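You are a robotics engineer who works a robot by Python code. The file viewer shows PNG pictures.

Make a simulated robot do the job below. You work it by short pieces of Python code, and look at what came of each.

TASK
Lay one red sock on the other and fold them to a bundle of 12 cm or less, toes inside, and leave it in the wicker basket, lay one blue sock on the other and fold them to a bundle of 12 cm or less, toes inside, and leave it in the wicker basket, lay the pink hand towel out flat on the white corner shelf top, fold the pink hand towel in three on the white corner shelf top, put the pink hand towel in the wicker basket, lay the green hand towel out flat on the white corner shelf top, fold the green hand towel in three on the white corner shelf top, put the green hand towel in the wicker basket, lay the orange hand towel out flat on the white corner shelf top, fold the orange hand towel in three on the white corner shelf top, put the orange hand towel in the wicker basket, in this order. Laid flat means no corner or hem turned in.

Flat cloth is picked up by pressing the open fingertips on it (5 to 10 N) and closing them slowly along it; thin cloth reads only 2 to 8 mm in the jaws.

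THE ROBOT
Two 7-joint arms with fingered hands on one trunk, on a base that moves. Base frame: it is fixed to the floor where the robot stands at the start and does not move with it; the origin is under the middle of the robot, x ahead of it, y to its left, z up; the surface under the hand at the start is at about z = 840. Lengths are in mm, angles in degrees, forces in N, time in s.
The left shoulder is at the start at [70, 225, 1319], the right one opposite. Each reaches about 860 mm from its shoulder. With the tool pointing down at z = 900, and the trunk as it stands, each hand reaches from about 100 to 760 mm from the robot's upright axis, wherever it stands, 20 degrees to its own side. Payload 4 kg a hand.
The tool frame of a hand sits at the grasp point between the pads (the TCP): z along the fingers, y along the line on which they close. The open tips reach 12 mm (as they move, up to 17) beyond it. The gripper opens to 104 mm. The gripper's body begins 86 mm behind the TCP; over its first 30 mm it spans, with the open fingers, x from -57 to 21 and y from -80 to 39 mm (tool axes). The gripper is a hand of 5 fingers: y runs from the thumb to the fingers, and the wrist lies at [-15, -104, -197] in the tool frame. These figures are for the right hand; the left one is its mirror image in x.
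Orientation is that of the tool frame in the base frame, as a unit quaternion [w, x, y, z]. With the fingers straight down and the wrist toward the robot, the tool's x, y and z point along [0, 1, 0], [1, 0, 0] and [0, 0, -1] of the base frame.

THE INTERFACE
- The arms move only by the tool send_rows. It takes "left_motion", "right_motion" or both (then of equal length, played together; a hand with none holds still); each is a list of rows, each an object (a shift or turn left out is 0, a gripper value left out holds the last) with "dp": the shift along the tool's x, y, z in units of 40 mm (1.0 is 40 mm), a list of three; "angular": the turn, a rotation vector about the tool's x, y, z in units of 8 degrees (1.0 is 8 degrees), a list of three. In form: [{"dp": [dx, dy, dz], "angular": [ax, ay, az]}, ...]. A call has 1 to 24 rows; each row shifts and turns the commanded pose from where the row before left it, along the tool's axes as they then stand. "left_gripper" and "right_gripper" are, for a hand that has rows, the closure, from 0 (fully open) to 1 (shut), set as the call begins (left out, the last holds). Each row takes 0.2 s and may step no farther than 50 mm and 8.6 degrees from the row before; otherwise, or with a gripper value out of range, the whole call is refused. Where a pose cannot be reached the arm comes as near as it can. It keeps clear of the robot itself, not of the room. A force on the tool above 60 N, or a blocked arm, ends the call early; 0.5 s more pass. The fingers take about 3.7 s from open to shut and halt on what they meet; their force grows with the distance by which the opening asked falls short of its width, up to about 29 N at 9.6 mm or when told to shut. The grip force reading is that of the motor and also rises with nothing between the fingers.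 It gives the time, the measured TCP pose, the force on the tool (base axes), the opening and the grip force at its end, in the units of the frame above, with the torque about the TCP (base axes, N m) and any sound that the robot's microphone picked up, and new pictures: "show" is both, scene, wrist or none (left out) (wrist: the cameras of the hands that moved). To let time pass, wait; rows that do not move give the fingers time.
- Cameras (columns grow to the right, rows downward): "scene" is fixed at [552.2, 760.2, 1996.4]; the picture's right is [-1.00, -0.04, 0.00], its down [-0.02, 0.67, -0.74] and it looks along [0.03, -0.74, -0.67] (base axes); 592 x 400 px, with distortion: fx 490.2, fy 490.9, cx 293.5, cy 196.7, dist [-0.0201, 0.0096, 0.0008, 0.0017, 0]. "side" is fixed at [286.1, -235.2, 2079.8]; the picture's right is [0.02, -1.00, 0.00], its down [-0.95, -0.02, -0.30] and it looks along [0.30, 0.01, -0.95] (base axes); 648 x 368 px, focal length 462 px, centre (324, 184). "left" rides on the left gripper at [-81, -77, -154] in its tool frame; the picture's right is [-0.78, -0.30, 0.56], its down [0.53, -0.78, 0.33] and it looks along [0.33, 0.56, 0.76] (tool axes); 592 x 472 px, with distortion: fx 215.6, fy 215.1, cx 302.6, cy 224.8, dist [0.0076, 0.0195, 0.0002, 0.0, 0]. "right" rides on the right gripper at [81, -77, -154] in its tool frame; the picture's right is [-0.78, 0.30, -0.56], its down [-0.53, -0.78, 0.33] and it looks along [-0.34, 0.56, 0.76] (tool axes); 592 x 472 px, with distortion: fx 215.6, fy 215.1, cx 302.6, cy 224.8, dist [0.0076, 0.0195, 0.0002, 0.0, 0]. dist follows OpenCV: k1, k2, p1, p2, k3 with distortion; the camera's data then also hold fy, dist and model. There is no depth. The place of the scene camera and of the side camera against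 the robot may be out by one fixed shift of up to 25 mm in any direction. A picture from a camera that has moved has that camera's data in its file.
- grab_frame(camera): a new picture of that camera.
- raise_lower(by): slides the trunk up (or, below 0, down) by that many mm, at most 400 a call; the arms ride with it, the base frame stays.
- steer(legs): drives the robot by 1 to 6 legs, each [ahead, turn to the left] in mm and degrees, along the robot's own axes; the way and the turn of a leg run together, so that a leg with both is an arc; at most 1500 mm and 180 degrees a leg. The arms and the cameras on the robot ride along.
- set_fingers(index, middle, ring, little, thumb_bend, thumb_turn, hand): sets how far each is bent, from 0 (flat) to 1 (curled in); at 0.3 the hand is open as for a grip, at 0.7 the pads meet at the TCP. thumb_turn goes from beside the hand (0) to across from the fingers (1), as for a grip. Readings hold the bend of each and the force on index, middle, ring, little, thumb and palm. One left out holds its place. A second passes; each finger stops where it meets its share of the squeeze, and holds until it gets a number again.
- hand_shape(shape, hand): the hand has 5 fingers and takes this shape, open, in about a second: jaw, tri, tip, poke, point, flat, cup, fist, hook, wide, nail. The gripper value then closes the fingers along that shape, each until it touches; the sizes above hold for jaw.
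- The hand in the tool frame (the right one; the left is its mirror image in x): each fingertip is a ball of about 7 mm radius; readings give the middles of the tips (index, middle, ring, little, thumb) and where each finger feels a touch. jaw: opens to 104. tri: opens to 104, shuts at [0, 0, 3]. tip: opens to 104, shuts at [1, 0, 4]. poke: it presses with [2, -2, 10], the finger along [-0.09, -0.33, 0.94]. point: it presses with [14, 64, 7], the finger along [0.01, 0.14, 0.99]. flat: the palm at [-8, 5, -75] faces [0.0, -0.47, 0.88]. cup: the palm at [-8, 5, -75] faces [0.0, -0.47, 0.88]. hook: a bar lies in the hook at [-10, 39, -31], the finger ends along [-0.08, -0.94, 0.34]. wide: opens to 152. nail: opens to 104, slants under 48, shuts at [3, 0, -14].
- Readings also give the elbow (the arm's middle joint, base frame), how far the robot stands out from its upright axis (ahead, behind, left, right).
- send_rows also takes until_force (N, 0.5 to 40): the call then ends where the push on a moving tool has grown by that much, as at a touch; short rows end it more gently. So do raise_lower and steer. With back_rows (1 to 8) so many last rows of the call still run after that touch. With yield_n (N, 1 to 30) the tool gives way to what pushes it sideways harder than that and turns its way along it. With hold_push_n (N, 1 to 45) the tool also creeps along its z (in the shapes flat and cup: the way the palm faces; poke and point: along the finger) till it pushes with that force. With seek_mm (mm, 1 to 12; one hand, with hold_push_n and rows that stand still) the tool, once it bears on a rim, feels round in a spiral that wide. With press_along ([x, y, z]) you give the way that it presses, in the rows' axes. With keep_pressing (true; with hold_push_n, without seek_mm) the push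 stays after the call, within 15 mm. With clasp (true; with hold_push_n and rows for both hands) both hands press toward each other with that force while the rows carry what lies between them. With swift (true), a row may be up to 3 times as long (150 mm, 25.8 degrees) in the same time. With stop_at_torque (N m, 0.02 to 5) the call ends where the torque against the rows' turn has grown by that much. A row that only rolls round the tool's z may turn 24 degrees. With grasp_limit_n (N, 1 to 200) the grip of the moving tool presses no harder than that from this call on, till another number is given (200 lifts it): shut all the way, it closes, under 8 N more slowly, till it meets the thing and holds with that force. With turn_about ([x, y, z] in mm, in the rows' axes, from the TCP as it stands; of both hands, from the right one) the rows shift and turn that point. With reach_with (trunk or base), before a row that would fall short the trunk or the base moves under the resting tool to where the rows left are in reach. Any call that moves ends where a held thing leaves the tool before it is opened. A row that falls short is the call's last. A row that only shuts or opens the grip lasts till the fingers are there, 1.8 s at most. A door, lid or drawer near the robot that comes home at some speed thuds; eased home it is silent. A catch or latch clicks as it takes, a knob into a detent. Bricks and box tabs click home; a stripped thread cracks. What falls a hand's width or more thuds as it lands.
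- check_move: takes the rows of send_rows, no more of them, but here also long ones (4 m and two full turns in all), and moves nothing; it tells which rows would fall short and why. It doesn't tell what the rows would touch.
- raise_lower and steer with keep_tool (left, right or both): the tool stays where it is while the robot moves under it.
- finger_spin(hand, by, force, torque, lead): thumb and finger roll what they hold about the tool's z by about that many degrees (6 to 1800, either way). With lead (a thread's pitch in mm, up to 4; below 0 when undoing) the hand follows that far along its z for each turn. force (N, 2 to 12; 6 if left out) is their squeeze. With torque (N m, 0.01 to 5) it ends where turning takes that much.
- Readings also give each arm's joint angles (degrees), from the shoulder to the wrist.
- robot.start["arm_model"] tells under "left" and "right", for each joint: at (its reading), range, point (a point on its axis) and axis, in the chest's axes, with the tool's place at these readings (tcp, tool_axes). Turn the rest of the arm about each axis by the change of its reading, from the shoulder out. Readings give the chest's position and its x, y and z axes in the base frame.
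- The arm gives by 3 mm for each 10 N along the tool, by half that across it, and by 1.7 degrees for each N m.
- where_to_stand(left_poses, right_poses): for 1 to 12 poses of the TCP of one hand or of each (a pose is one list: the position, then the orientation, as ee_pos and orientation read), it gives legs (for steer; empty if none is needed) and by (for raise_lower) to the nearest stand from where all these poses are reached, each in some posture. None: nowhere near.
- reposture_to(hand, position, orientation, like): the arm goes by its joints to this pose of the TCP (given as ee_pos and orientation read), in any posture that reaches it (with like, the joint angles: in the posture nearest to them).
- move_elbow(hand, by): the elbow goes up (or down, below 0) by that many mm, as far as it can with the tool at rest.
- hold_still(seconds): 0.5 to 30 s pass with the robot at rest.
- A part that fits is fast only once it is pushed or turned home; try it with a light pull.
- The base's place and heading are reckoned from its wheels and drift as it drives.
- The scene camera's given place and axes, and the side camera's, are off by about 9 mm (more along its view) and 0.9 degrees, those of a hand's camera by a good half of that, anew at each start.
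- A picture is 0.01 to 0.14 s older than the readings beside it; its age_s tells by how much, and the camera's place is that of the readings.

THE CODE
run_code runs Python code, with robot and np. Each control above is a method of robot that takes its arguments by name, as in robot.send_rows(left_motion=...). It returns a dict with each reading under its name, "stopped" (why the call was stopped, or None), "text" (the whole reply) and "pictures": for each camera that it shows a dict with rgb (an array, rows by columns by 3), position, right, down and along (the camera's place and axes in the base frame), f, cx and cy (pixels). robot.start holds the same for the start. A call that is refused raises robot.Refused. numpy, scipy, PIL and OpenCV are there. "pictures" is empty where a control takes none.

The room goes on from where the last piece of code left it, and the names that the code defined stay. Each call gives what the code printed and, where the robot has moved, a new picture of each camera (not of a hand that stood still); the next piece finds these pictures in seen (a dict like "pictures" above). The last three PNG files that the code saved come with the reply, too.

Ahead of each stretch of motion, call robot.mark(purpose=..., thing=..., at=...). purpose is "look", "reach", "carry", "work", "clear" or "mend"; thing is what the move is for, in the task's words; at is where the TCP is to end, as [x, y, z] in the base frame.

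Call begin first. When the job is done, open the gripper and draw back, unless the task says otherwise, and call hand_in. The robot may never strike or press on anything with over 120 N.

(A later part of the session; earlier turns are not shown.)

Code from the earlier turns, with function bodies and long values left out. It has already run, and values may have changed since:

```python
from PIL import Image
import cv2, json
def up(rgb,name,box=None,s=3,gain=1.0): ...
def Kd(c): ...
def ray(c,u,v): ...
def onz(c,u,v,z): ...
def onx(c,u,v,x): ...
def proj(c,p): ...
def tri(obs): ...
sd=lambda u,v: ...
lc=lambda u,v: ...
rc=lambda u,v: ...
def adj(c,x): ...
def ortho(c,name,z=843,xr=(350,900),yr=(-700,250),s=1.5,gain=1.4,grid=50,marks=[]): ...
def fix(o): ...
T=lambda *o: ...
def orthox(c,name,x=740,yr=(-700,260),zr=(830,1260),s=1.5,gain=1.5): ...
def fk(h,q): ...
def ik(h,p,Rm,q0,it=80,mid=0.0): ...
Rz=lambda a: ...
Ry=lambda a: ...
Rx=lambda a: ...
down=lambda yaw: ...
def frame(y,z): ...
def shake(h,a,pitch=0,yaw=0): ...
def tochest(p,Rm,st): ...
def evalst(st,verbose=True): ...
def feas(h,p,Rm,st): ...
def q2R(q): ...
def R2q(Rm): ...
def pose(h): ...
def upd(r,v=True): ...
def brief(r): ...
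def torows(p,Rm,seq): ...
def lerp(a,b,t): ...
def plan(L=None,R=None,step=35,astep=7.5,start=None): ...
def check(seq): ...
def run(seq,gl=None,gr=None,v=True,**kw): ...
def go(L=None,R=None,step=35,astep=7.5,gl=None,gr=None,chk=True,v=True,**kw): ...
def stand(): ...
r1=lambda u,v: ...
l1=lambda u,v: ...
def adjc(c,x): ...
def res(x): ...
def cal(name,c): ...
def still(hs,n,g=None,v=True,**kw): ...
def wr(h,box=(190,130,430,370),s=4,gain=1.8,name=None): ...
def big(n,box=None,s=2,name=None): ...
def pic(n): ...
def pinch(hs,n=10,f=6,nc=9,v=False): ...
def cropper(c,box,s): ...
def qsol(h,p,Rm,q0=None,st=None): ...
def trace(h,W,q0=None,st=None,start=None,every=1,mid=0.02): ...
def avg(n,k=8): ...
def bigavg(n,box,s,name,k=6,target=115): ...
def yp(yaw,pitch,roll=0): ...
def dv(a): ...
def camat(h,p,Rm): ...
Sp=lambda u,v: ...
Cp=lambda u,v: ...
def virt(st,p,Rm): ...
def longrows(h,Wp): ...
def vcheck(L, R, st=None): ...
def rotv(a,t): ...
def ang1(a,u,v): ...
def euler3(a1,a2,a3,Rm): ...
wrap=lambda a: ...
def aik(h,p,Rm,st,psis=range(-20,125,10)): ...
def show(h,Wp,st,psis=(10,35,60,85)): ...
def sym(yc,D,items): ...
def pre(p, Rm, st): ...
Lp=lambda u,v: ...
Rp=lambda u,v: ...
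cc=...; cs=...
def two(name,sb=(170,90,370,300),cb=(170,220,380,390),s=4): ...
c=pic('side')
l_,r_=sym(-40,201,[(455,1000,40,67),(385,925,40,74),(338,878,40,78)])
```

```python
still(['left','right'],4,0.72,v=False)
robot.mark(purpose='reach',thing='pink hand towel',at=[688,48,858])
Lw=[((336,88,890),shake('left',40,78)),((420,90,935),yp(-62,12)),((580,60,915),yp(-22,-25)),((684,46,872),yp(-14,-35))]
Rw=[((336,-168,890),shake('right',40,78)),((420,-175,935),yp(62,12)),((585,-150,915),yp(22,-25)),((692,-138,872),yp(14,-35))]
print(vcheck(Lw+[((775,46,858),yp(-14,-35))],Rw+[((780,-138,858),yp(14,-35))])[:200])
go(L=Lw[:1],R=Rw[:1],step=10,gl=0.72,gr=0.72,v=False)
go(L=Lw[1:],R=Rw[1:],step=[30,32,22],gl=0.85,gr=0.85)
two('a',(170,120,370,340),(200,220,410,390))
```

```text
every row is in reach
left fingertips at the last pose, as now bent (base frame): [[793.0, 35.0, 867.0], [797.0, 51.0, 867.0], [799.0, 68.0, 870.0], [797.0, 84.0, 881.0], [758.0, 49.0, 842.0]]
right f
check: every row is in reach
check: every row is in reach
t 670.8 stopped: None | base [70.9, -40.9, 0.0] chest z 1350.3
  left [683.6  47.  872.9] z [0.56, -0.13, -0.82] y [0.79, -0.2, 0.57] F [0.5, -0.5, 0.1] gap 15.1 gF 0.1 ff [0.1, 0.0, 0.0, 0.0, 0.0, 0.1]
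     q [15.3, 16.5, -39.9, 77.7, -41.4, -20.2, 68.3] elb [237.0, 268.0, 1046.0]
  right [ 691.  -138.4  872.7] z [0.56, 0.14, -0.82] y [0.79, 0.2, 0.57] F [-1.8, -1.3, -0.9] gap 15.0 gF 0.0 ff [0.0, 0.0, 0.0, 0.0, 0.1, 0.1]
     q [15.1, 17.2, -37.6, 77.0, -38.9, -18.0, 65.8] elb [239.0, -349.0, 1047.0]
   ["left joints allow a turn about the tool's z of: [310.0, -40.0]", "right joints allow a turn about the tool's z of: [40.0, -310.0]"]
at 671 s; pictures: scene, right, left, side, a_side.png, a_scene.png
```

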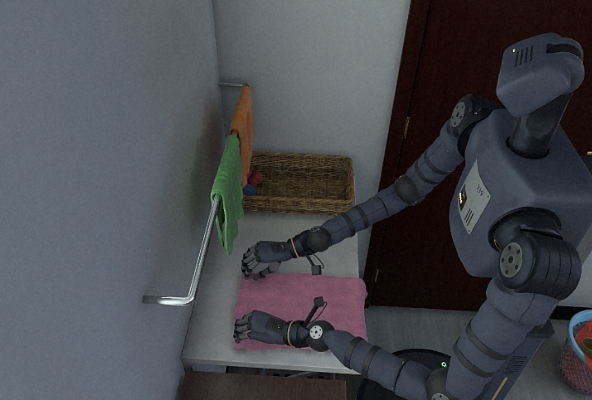

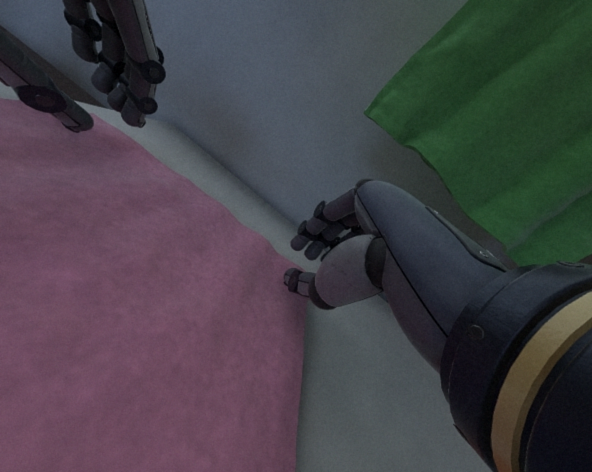

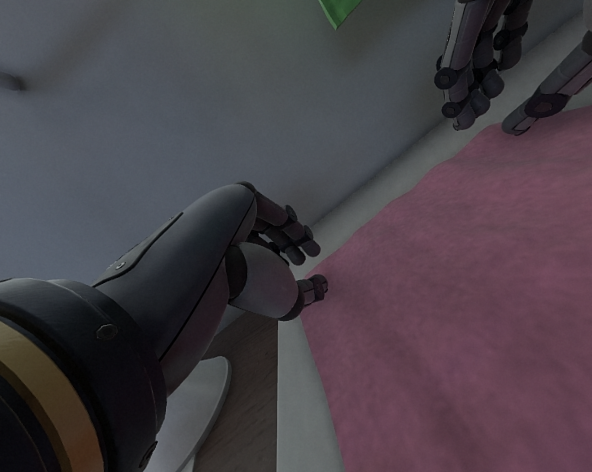

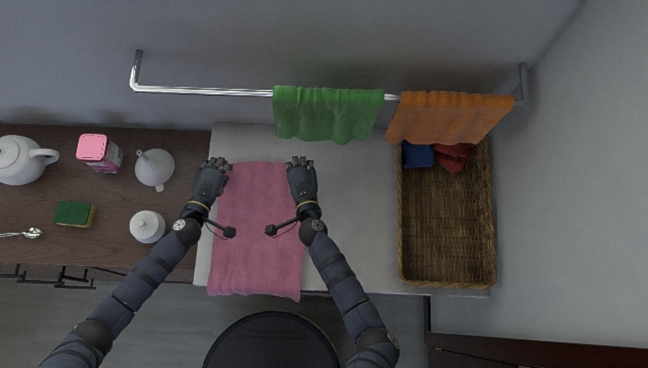

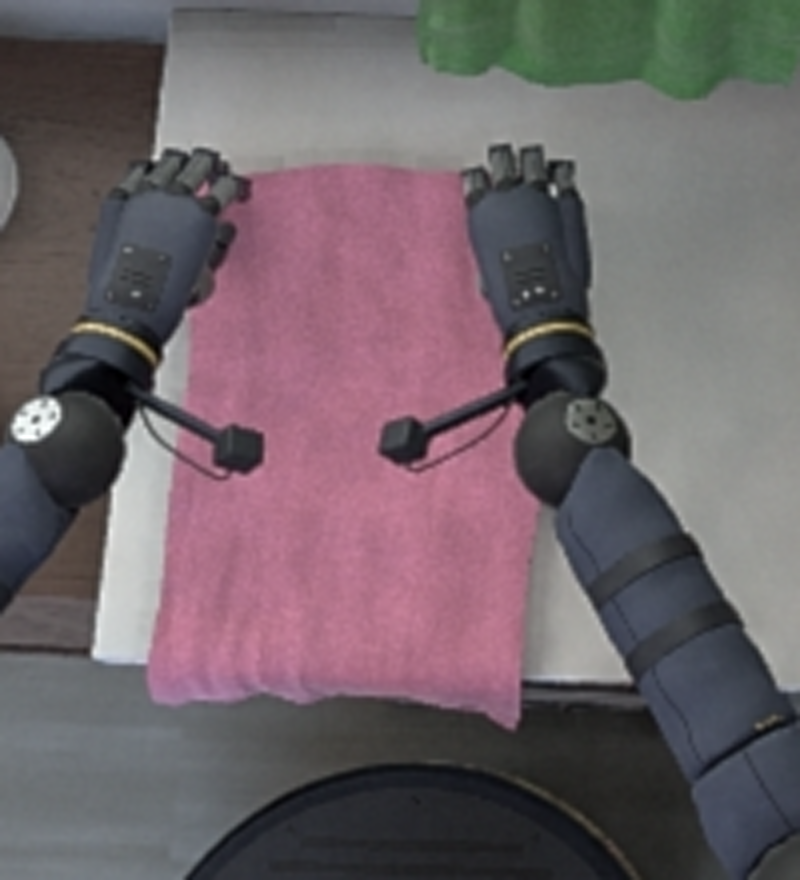

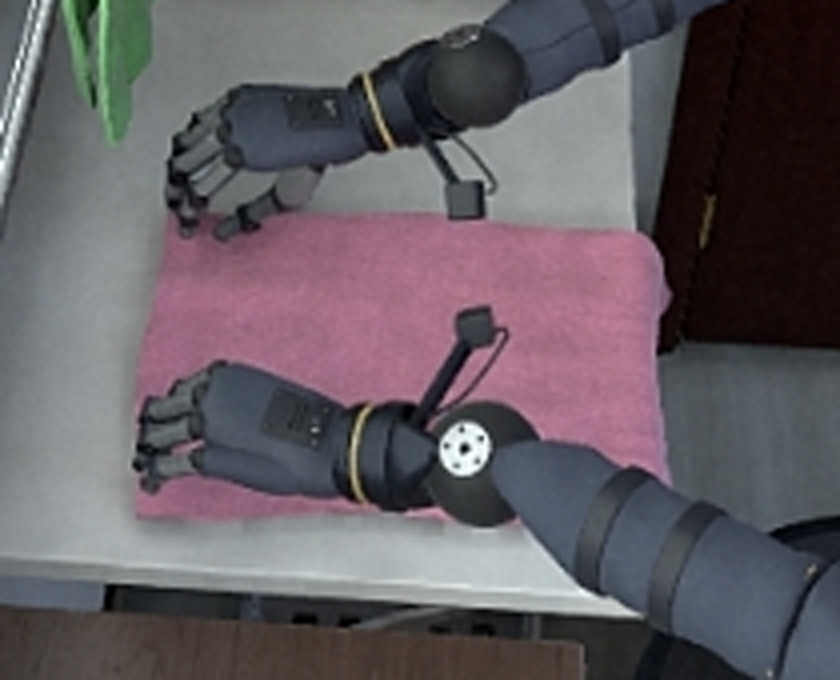

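```python
robot.mark(purpose='work',thing='pink hand towel',at=[775,47,862])
def shift(dl,dr,n,**kw):
    a={}
    for h,d in (('left',dl),('right',dr)):
        if d is None: continue
        Rm=pose(h)[1];a[h+'_motion']=[{'dp':(Rm.T@np.array(d,float)/40/n).tolist(),'angular':[0,0,0]} for _ in range(n)]
    return upd(robot.send_rows(**a,**kw),True)
shift((12,0,-5),(12,0,-5),2)
still(['left','right'],5,0.85,hold_push_n=5,press_along=[0,-0.574,0.819])
shift((80,-3,0),(80,-3,0),8)
two('a',(170,120,370,340),(180,220,390,390))
```

```text
t 671.7 stopped: None | base [70.9, -40.9, 0.0] chest z 1350.3
  left [694.9  46.8 868. ] z [0.56, -0.14, -0.82] y [0.79, -0.2, 0.57] F [0.5, 1.7, 0.3] gap 15.1 gF 0.2 ff [0.0, 0.0, 0.0, 0.1, 0.0, 0.0]
     q [16.6, 14.9, -38.9, 74.2, -42.6, -18.3, 68.8] elb [245.0, 259.0, 1046.0]
  right [ 703.  -137.8  867.8] z [0.56, 0.14, -0.82] y [0.79, 0.2, 0.57] F [-2.3, -2.0, 1.2] gap 15.0 gF 0.0 ff [0.1, 0.0, 0.1, 0.0, 0.0, 0.1]
     q [16.6, 15.4, -36.5, 73.3, -40.1, -15.9, 66.1] elb [247.0, -340.0, 1047.0]
   ["left joints allow a turn about the tool's z of: [310.0, -40.0]", "right joints allow a turn about the tool's z of: [40.0, -310.0]"]
t 673.2 stopped: None | base [70.9, -40.9, 0.0] chest z 1350.3
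  left [694.4  46.4 860.9] z [0.56, -0.13, -0.82] y [0.79, -0.2, 0.57] F [-0.8, 0.7, 4.2] gap 15.0 gF 0.0 ff [0.0, 0.0, 0.1, 0.1, 0.0, 0.0]
     q [16.0, 13.5, -37.3, 72.5, -45.0, -16.6, 69.5] elb [242.0, 252.0, 1044.0]
  right [ 702.5 -138.2  863.1] z [0.56, 0.14, -0.82] y [0.79, 0.2, 0.57] F [-1.1, -2.2, 1.8] gap 15.1 gF 0.1 ff [0.2, 0.0, 0.0, 0.0, 0.0, 0.0]
     q [16.2, 14.6, -35.4, 72.1, -41.5, -14.8, 66.4] elb [246.0, -335.0, 1046.0]
   ["left joints allow a turn about the tool's z of: [310.0, -30.0]", "right joints allow a turn about the tool's z of: [30.0, -310.0]"]
t 676.1 stopped: None | base [70.9, -40.9, 0.0] chest z 1350.3
  left [774.6  42.8 862.5] z [0.56, -0.14, -0.82] y [0.79, -0.2, 0.58] F [0.8, -1.9, 4.6] gap 15.8 gF 0.0 ff [0.1, 0.0, 0.1, 0.0, 0.1, 0.1]
     q [28.0, 3.6, -28.5, 49.7, -52.0, -5.5, 69.8] elb [308.0, 198.0, 1067.0]
  right [ 782.8 -141.5  862.8] z [0.56, 0.14, -0.82] y [0.79, 0.2, 0.58] F [-1.8, -2.0, -1.3] gap 17.3 gF 0.0 ff [0.1, 0.1, 0.1, 0.1, 0.0, 0.1]
     q [28.8, 5.5, -27.6, 48.6, -46.2, -3.5, 64.9] elb [314.0, -285.0, 1070.0]
   ["left joints allow a turn about the tool's z of: [80.0, -10.0]", "right joints allow a turn about the tool's z of: [20.0, -70.0]"]
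at 676 s; pictures: scene, right, left, side, a_side.png, a_scene.png
```

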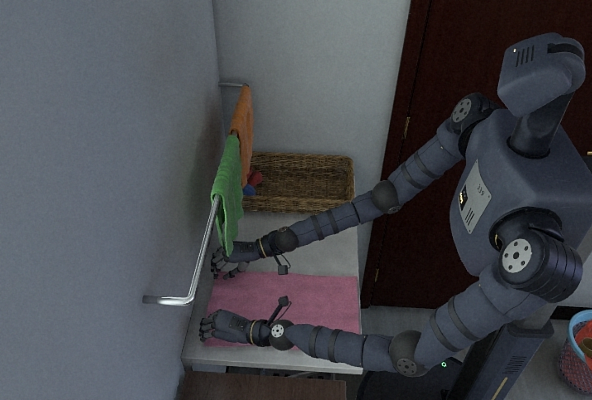

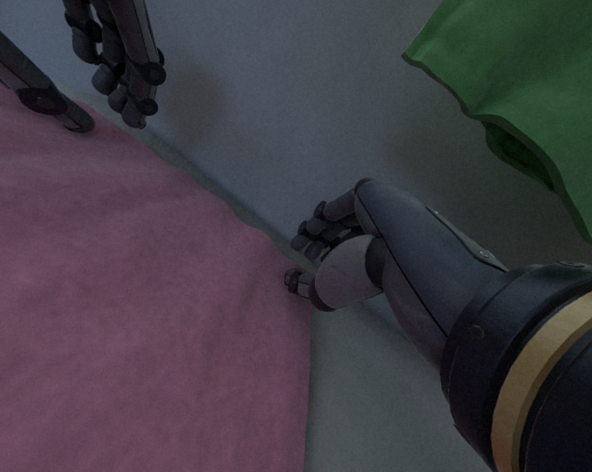

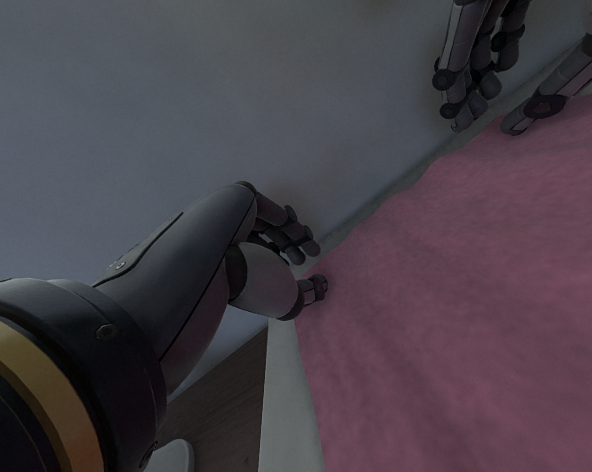

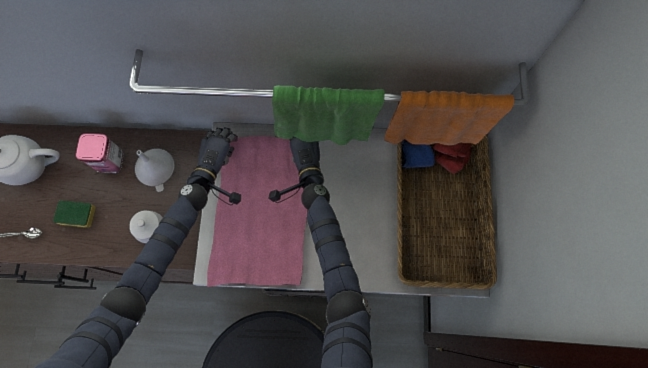

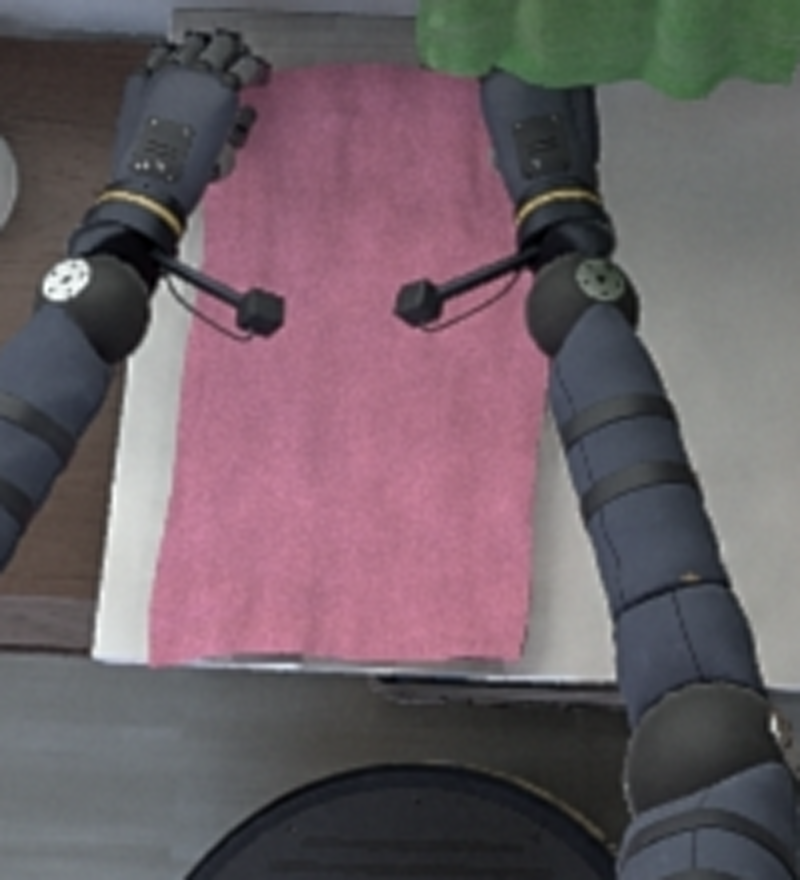

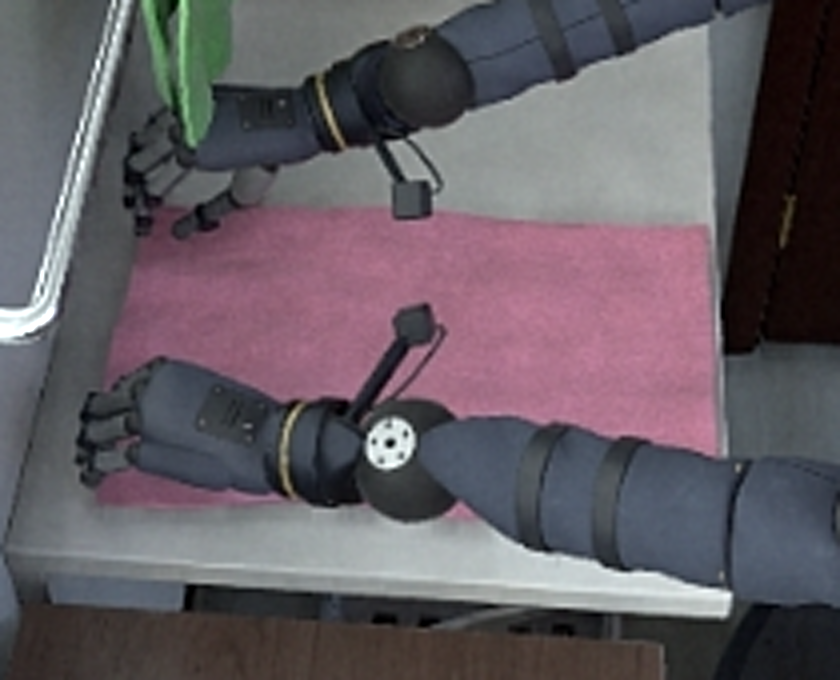

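```python
shift((24,0,0),(18,0,0),3)
robot.mark(purpose='clear',thing='pink hand towel',at=[470,60,930])
pl,pr=pose('left')[0],pose('right')[0]
Lw=[(pl+[-2,0,16],yp(-14,-35)),((700,55,905),yp(-14,-33)),((560,75,940),yp(-15,-15)),((440,75,940),yp(-15,0))]
Rw=[(pr+[-2,0,16],yp(14,-35)),((700,-150,905),yp(14,-33)),((560,-170,940),yp(15,-15)),((440,-165,940),yp(15,0))]
go(L=Lw,R=Rw,step=[8,30,36,30],gl=0.64,gr=0.64)
upd(robot.hold_still(seconds=1.0),False)
def top(name,cam='side',z=843,xr=(350,860),yr=(-260,140),s=2,gain=1.5,k=5,marks=[]):
    c=pic(cam);c['rgb']=avg(cam,k).astype(np.uint8);ortho(c,name,z,xr,yr,s,gain,50,marks)
top('a.png');top('b.png','scene')
```

```text
t 677.3 stopped: None | base [70.9, -40.9, 0.0] chest z 1350.3
  left [799.4  43.3 862.4] z [0.56, -0.14, -0.82] y [0.79, -0.2, 0.57] F [-0.9, 0.9, 7.0] gap 16.7 gF 0.1 ff [0.1, 0.1, 0.1, 0.0, 0.1, 0.0]
     q [32.2, -3.0, -14.8, 39.1, -59.9, 2.0, 64.7] elb [330.0, 164.0, 1082.0]
  right [ 801.2 -140.9  862.9] z [0.56, 0.14, -0.82] y [0.79, 0.2, 0.58] F [-0.3, -2.6, 1.3] gap 15.6 gF 0.0 ff [0.0, 0.1, 0.0, 0.0, 0.0, 0.0]
     q [32.3, 1.3, -20.3, 40.7, -49.9, 1.3, 61.7] elb [332.0, -264.0, 1081.0]
   ["left joints allow a turn about the tool's z of: [50.0, -10.0]", "right joints allow a turn about the tool's z of: [10.0, -50.0]"]
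check: every row is in reach
t 681.7 stopped: None | base [70.9, -40.9, 0.0] chest z 1350.8
  left [439.5  74.4 936.3] z [0.0, 0.0, -1.0] y [0.97, -0.25, -0.0] F [0.2, 1.1, 0.7] gap 37.2 gF 0.1 ff [0.0, 0.0, 0.0, 0.0, 0.1, 0.0]
     q [16.7, 43.0, -60.6, 130.2, 4.8, -75.8, 56.3] elb [220.0, 399.0, 1111.0]
  right [ 440.4 -163.7  939.9] z [-0.0, -0.0, -1.0] y [0.97, 0.25, -0.0] F [-0.9, -0.6, -1.0] gap 37.9 gF 0.0 ff [0.1, 0.0, 0.1, 0.0, 0.0, 0.1]
     q [17.2, 46.2, -60.3, 131.3, 6.5, -74.4, 57.1] elb [221.0, -489.0, 1123.0]
   ["left joints allow a turn about the tool's z of: [270.0, -80.0]", "right joints allow a turn about the tool's z of: [80.0, -270.0]"]
at 683 s; pictures: scene, right, left, side, a.png, b.png
```

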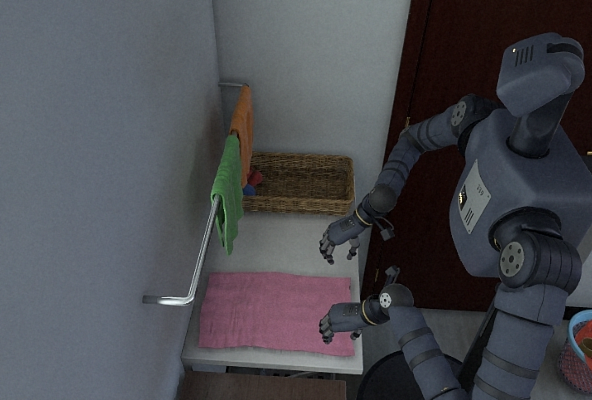

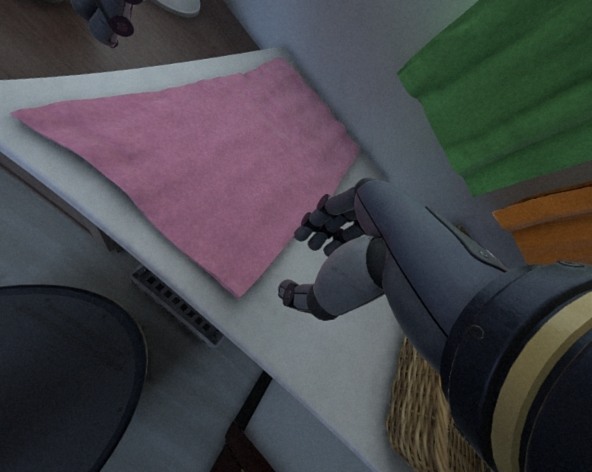

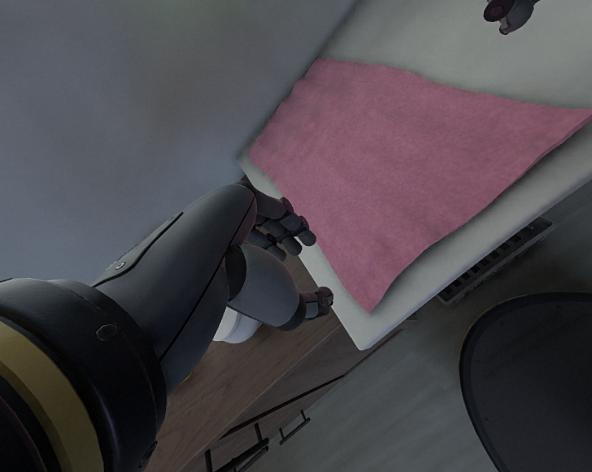

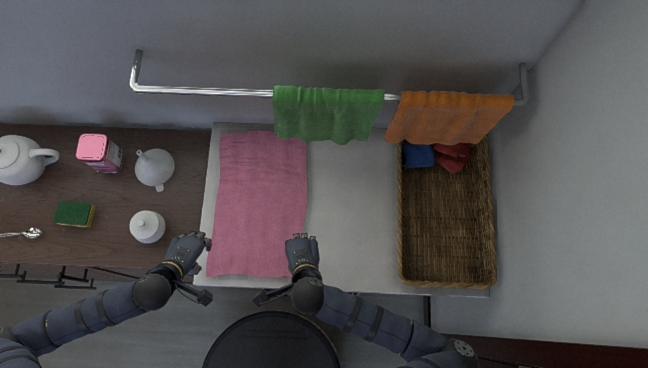

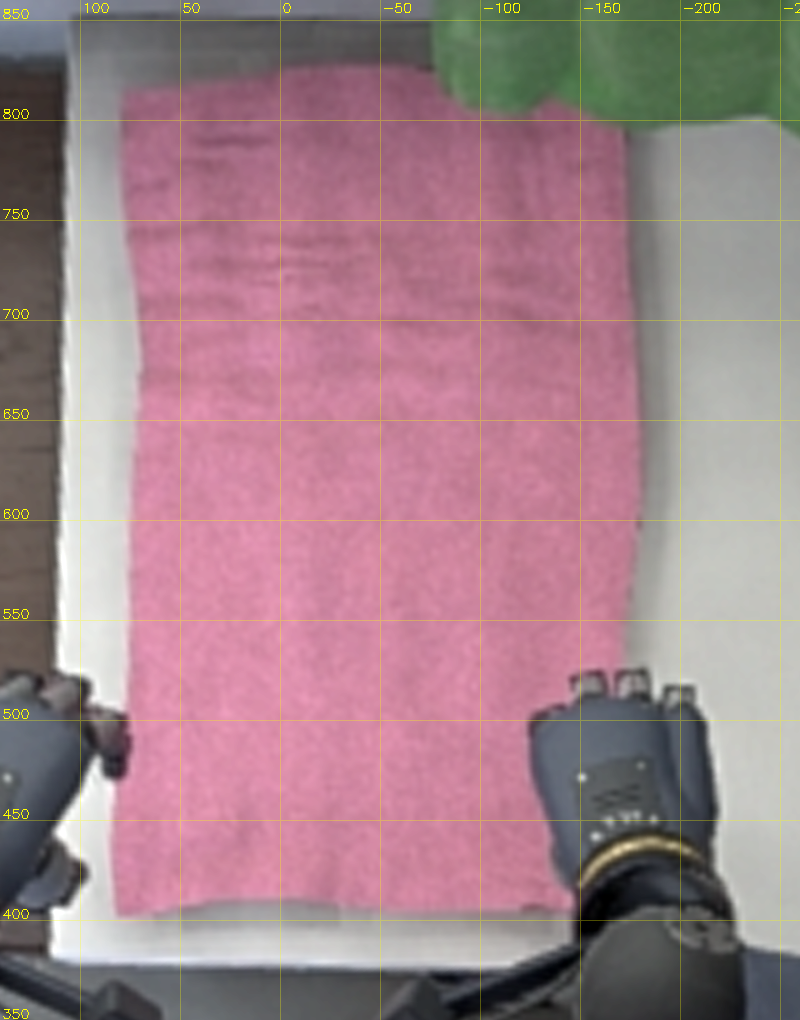

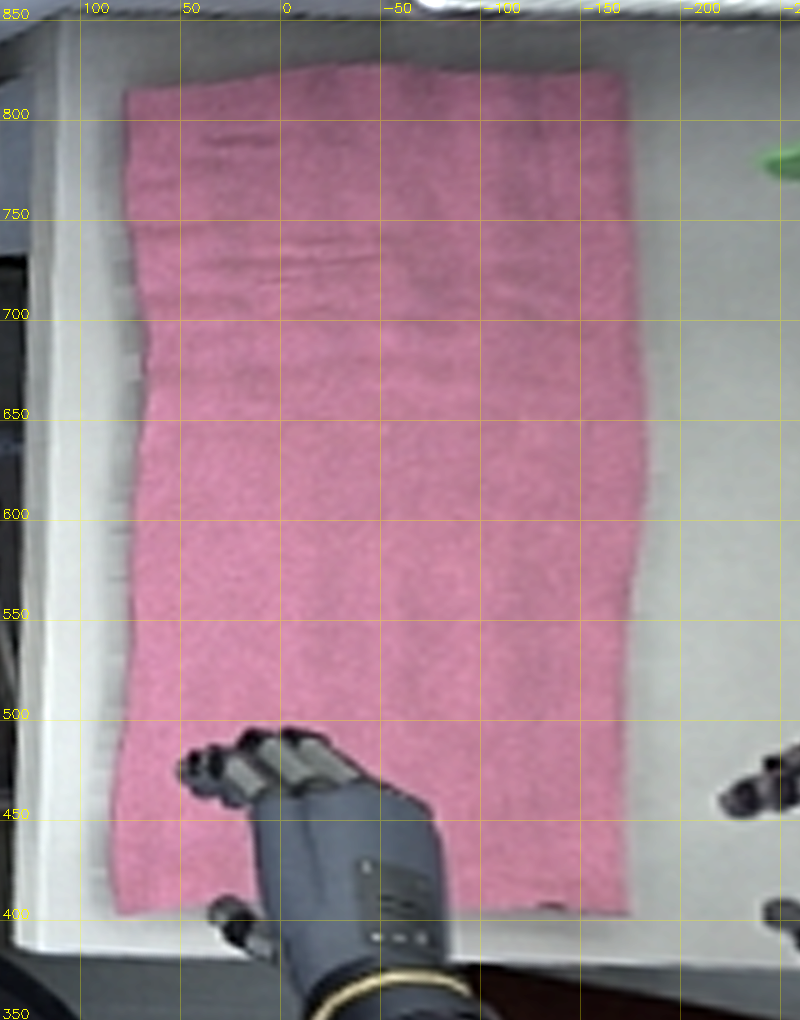

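```python
cl=pic('left');cr=pic('right')
print(onz(cl,371,313,843),onz(cr,239,297,843),onz(cl,362,350,840))
robot.mark(purpose='reach',thing='pink hand towel',at=[416,60,852])
go(L=[((420,63,890),down(-8)),((416,60,864),down(-8))],R=[((420,-153,890),down(8)),((416,-151,864),down(8))],step=[22,13],gl=0.66,gr=0.66,v=False)
wr('left',(250,190,430,370),5,name='a.png');wr('right',(190,190,370,370),5,name='b.png')
```

```text
[401.1  80.3 843. ] [ 408.9 -166.6  843. ] [381.4 113.  840. ]
check: every row is in reach
at 684 s; pictures: scene, right, left, side, a.png, b.png
```

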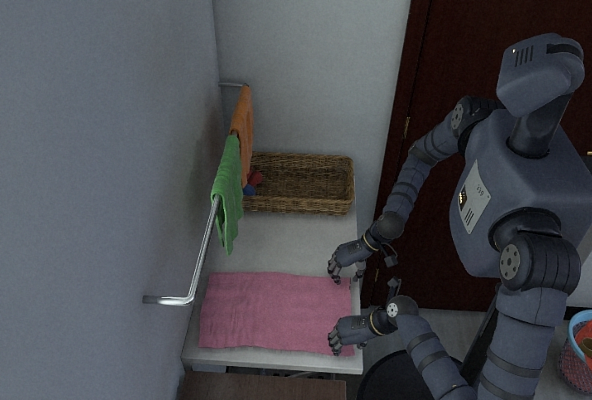

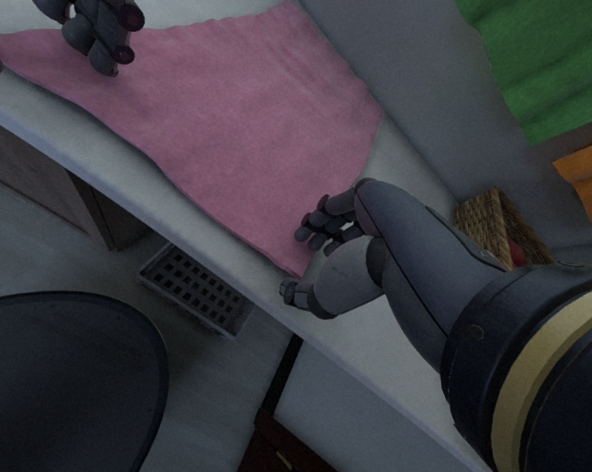

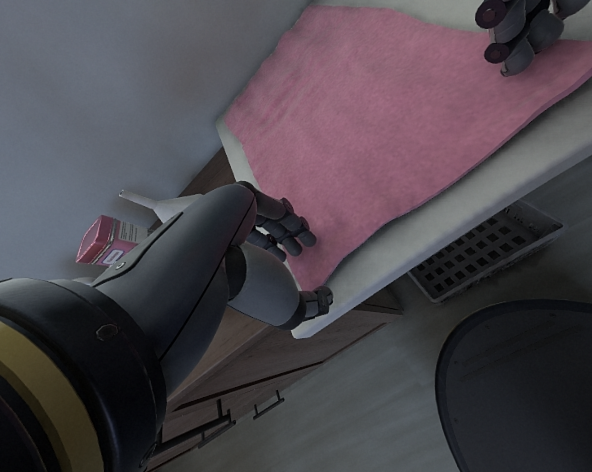

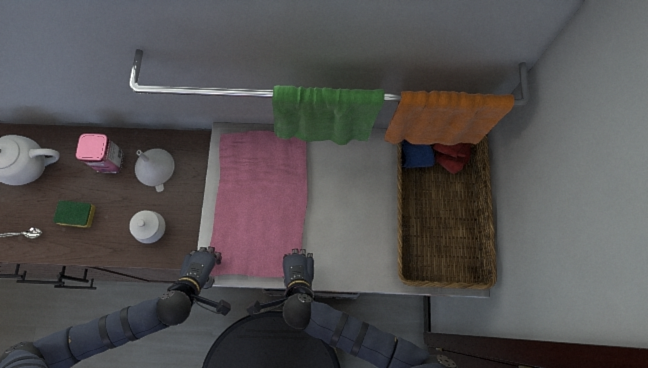

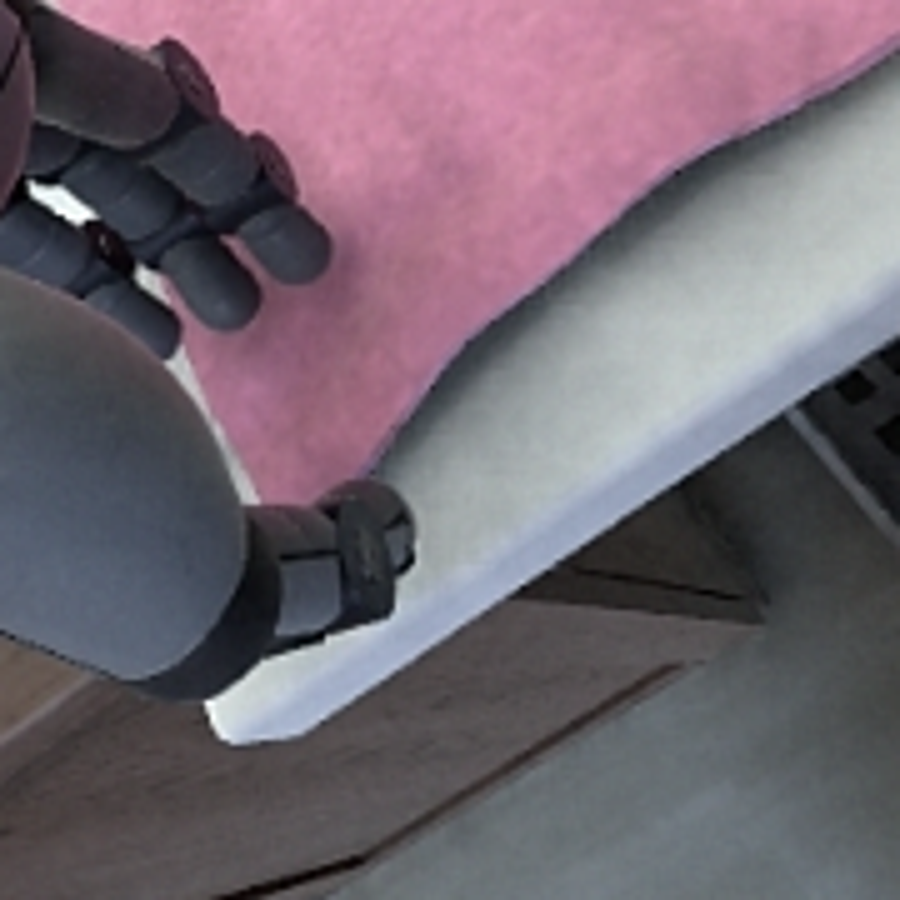

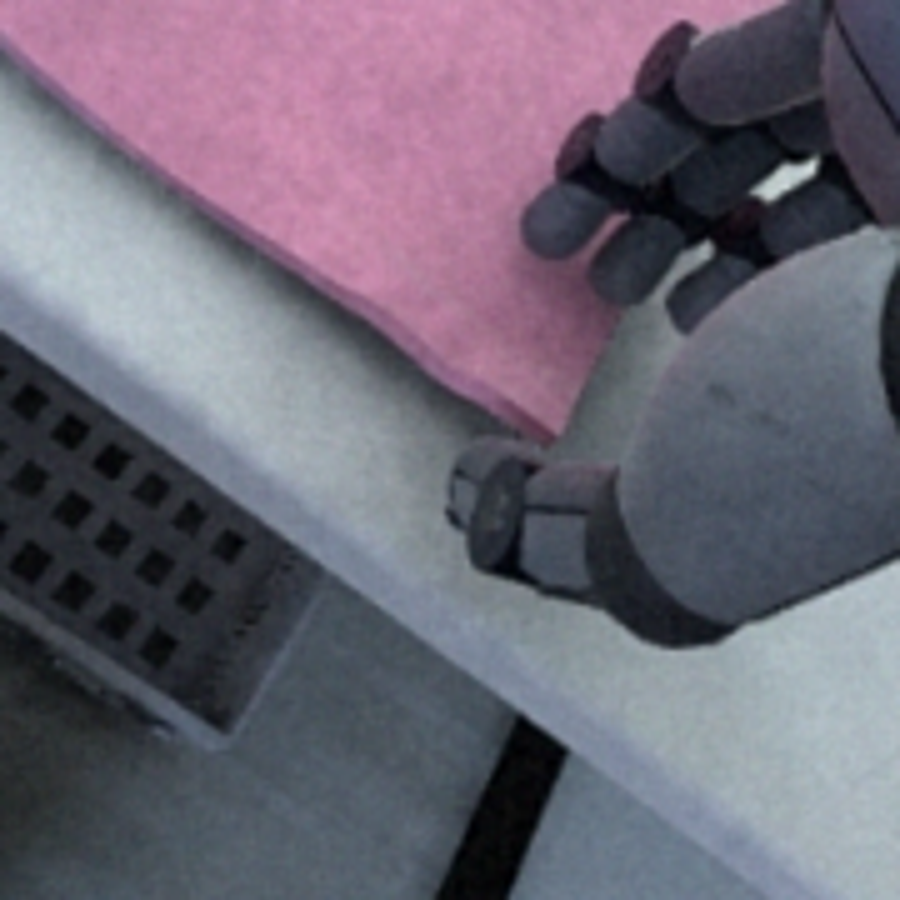

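```python
cl=pic('left');cr=pic('right');cs=pic('side')
bigavg('left',(300,60,592,300),3.5,'a.png',5)
bigavg('right',(0,20,320,290),3.2,'b.png',5)
for u,v in [(375,470),(465,345),(570,262),(680,172),(790,112),(895,42)]:
    print([onx(cl,250+u/5,190+v/5,x).round(1).tolist() for x in (404,408)])
top('c.png',xr=(370,470),yr=(-200,120),s=3.2)
```

```text
[[404.0, 63.0, 841.0], [408.0, 66.8, 831.1]]
[[404.0, 32.6, 859.1], [408.0, 34.6, 850.2]]
[[404.0, 11.6, 859.4], [408.0, 12.4, 850.6]]
[[404.0, -9.3, 860.6], [408.0, -9.6, 851.8]]
[[404.0, -26.8, 853.6], [408.0, -28.1, 844.4]]
[[404.0, -44.1, 850.6], [408.0, -46.4, 841.3]]
at 684 s; pictures: a.png, b.png, c.png
```

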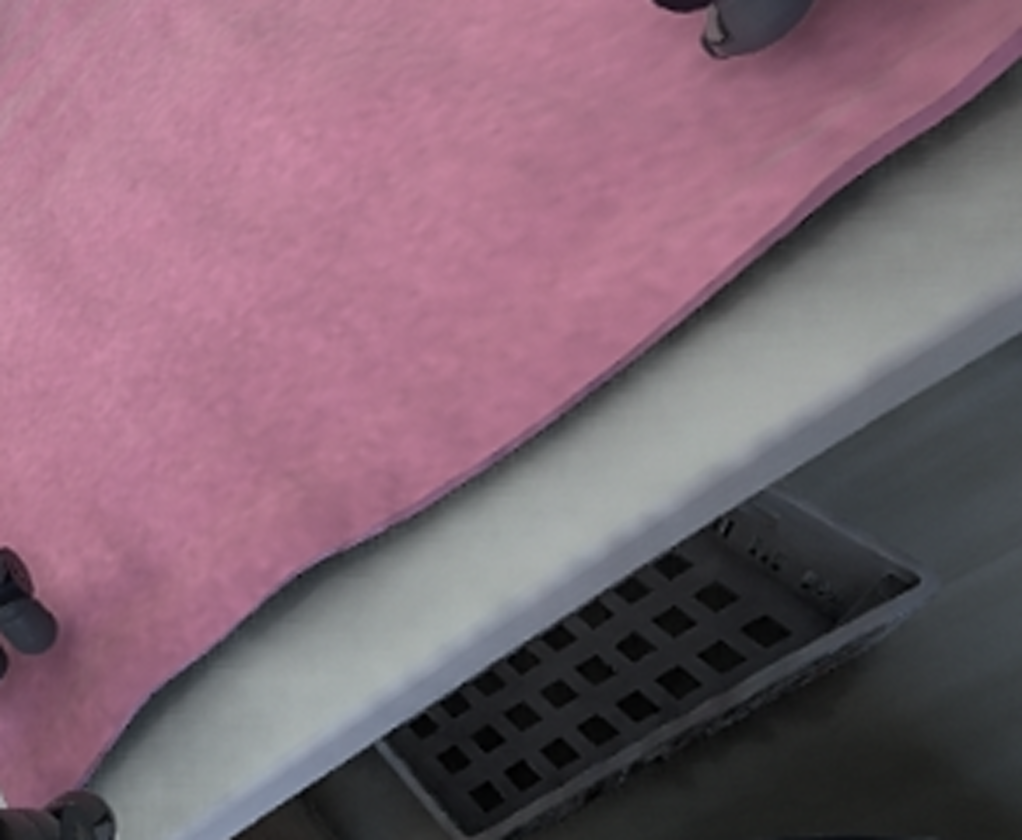

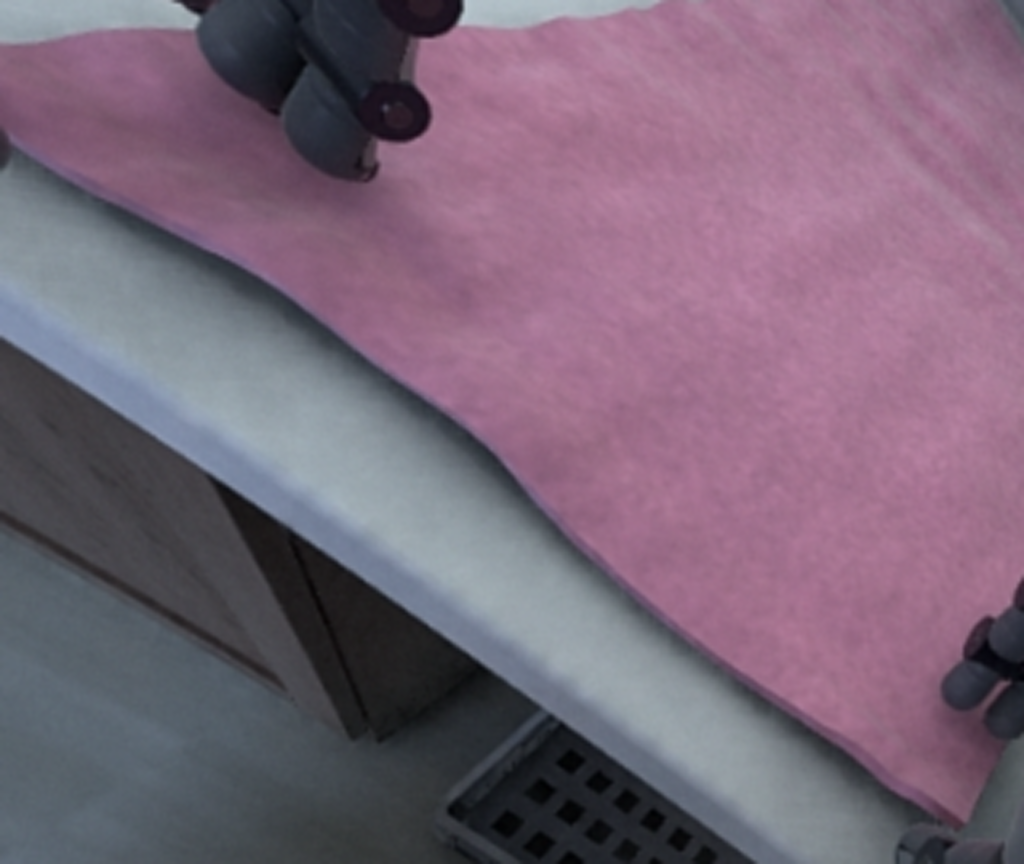

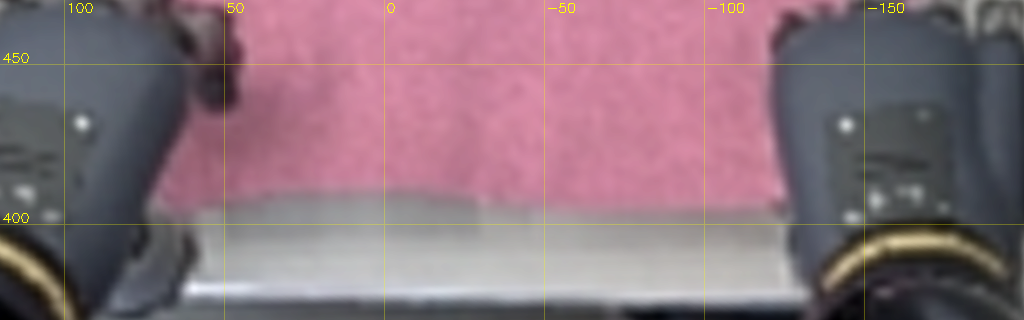

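```python
robot.mark(purpose='work',thing='pink hand towel',at=[500,60,872])
shift((-1,-1,-5),(4,4,-5),2)
pinch(['left','right'],n=5,f=7,nc=9)
print(pose('left')[0],pose('right')[0])
go(L=[((408,59,868),down(-8)),((385,59,895),yp(-8,5))],R=[((413,-147,868),down(8)),((390,-147,895),yp(8,5))],step=[9,16],gl=1.0,gr=1.0)
wr('left',(250,190,430,370),5,name='a.png');wr('right',(190,190,370,370),5,name='b.png')
```

```text
t 685.0 stopped: None | base [70.9, -40.9, 0.0] chest z 1350.2
  left [414.5  58.  859.1] z [0.0, -0.0, -1.0] y [0.99, -0.14, 0.0] F [0.3, 0.5, 0.3] gap 35.7 gF 0.1 ff [0.0, 0.0, 0.1, 0.1, 0.0, 0.1]
     q [9.2, 37.4, -65.2, 119.8, -9.9, -71.0, 65.8] elb [189.0, 372.0, 1082.0]
  right [ 420.1 -147.1  858.6] z [-0.0, 0.01, -1.0] y [0.99, 0.15, -0.0] F [-0.7, -1.9, 0.2] gap 35.9 gF 0.0 ff [0.0, 0.0, 0.0, 0.1, 0.0, 0.0]
     q [9.2, 39.5, -64.1, 120.0, -8.3, -69.3, 65.8] elb [192.0, -460.0, 1089.0]
   ["left joints allow a turn about the tool's z of: [290.0, -90.0]", "right joints allow a turn about the tool's z of: [90.0, -280.0]"]
pressed [([415.2, 57.8, 854.0], [0.9, 2.9, 8.2]), ([420.5, -146.2, 853.2], [-2.3, -2.9, 6.6])]
shut [([-6.8, 8.2, 4.8], [11.3, 6.0, 4.1], [-0.2, -4.7, 3.0]), ([10.3, 9.2, 3.1], [-5.5, 6.6, 4.8], [4.2, -7.1, 3.0])]
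[415.2  56.9 854.7] [ 420.6 -146.6  854.7]
check: every row is in reach
t 691.9 stopped: None | base [70.9, -40.9, 0.0] chest z 1350.2
  left [383.9  59.7 891.8] z [-0.09, 0.02, -1.0] y [0.99, -0.13, -0.09] F [1.2, 0.5, 0.1] gap 0.0 gF 29.1 ff [0.0, 0.1, 0.1, 0.0, 0.0, 0.0]
     q [8.8, 37.7, -63.8, 128.0, -4.1, -81.6, 62.7] elb [188.1, 374.0, 1083.0]
  right [ 389.5 -147.   891.6] z [-0.09, -0.01, -1.0] y [0.99, 0.14, -0.09] F [-0.1, -2.3, -0.4] gap 0.0 gF 28.9 ff [0.1, 0.0, 0.1, 0.1, 0.0, 0.0]
     q [8.8, 40.2, -62.8, 128.3, -2.6, -79.1, 63.1] elb [190.0, -463.0, 1091.0]
   ["left joints allow a turn about the tool's z of: [290.0, -70.0]", "right joints allow a turn about the tool's z of: [80.0, -280.0]"]
at 692 s; pictures: scene, right, left, side, a.png, b.png
```

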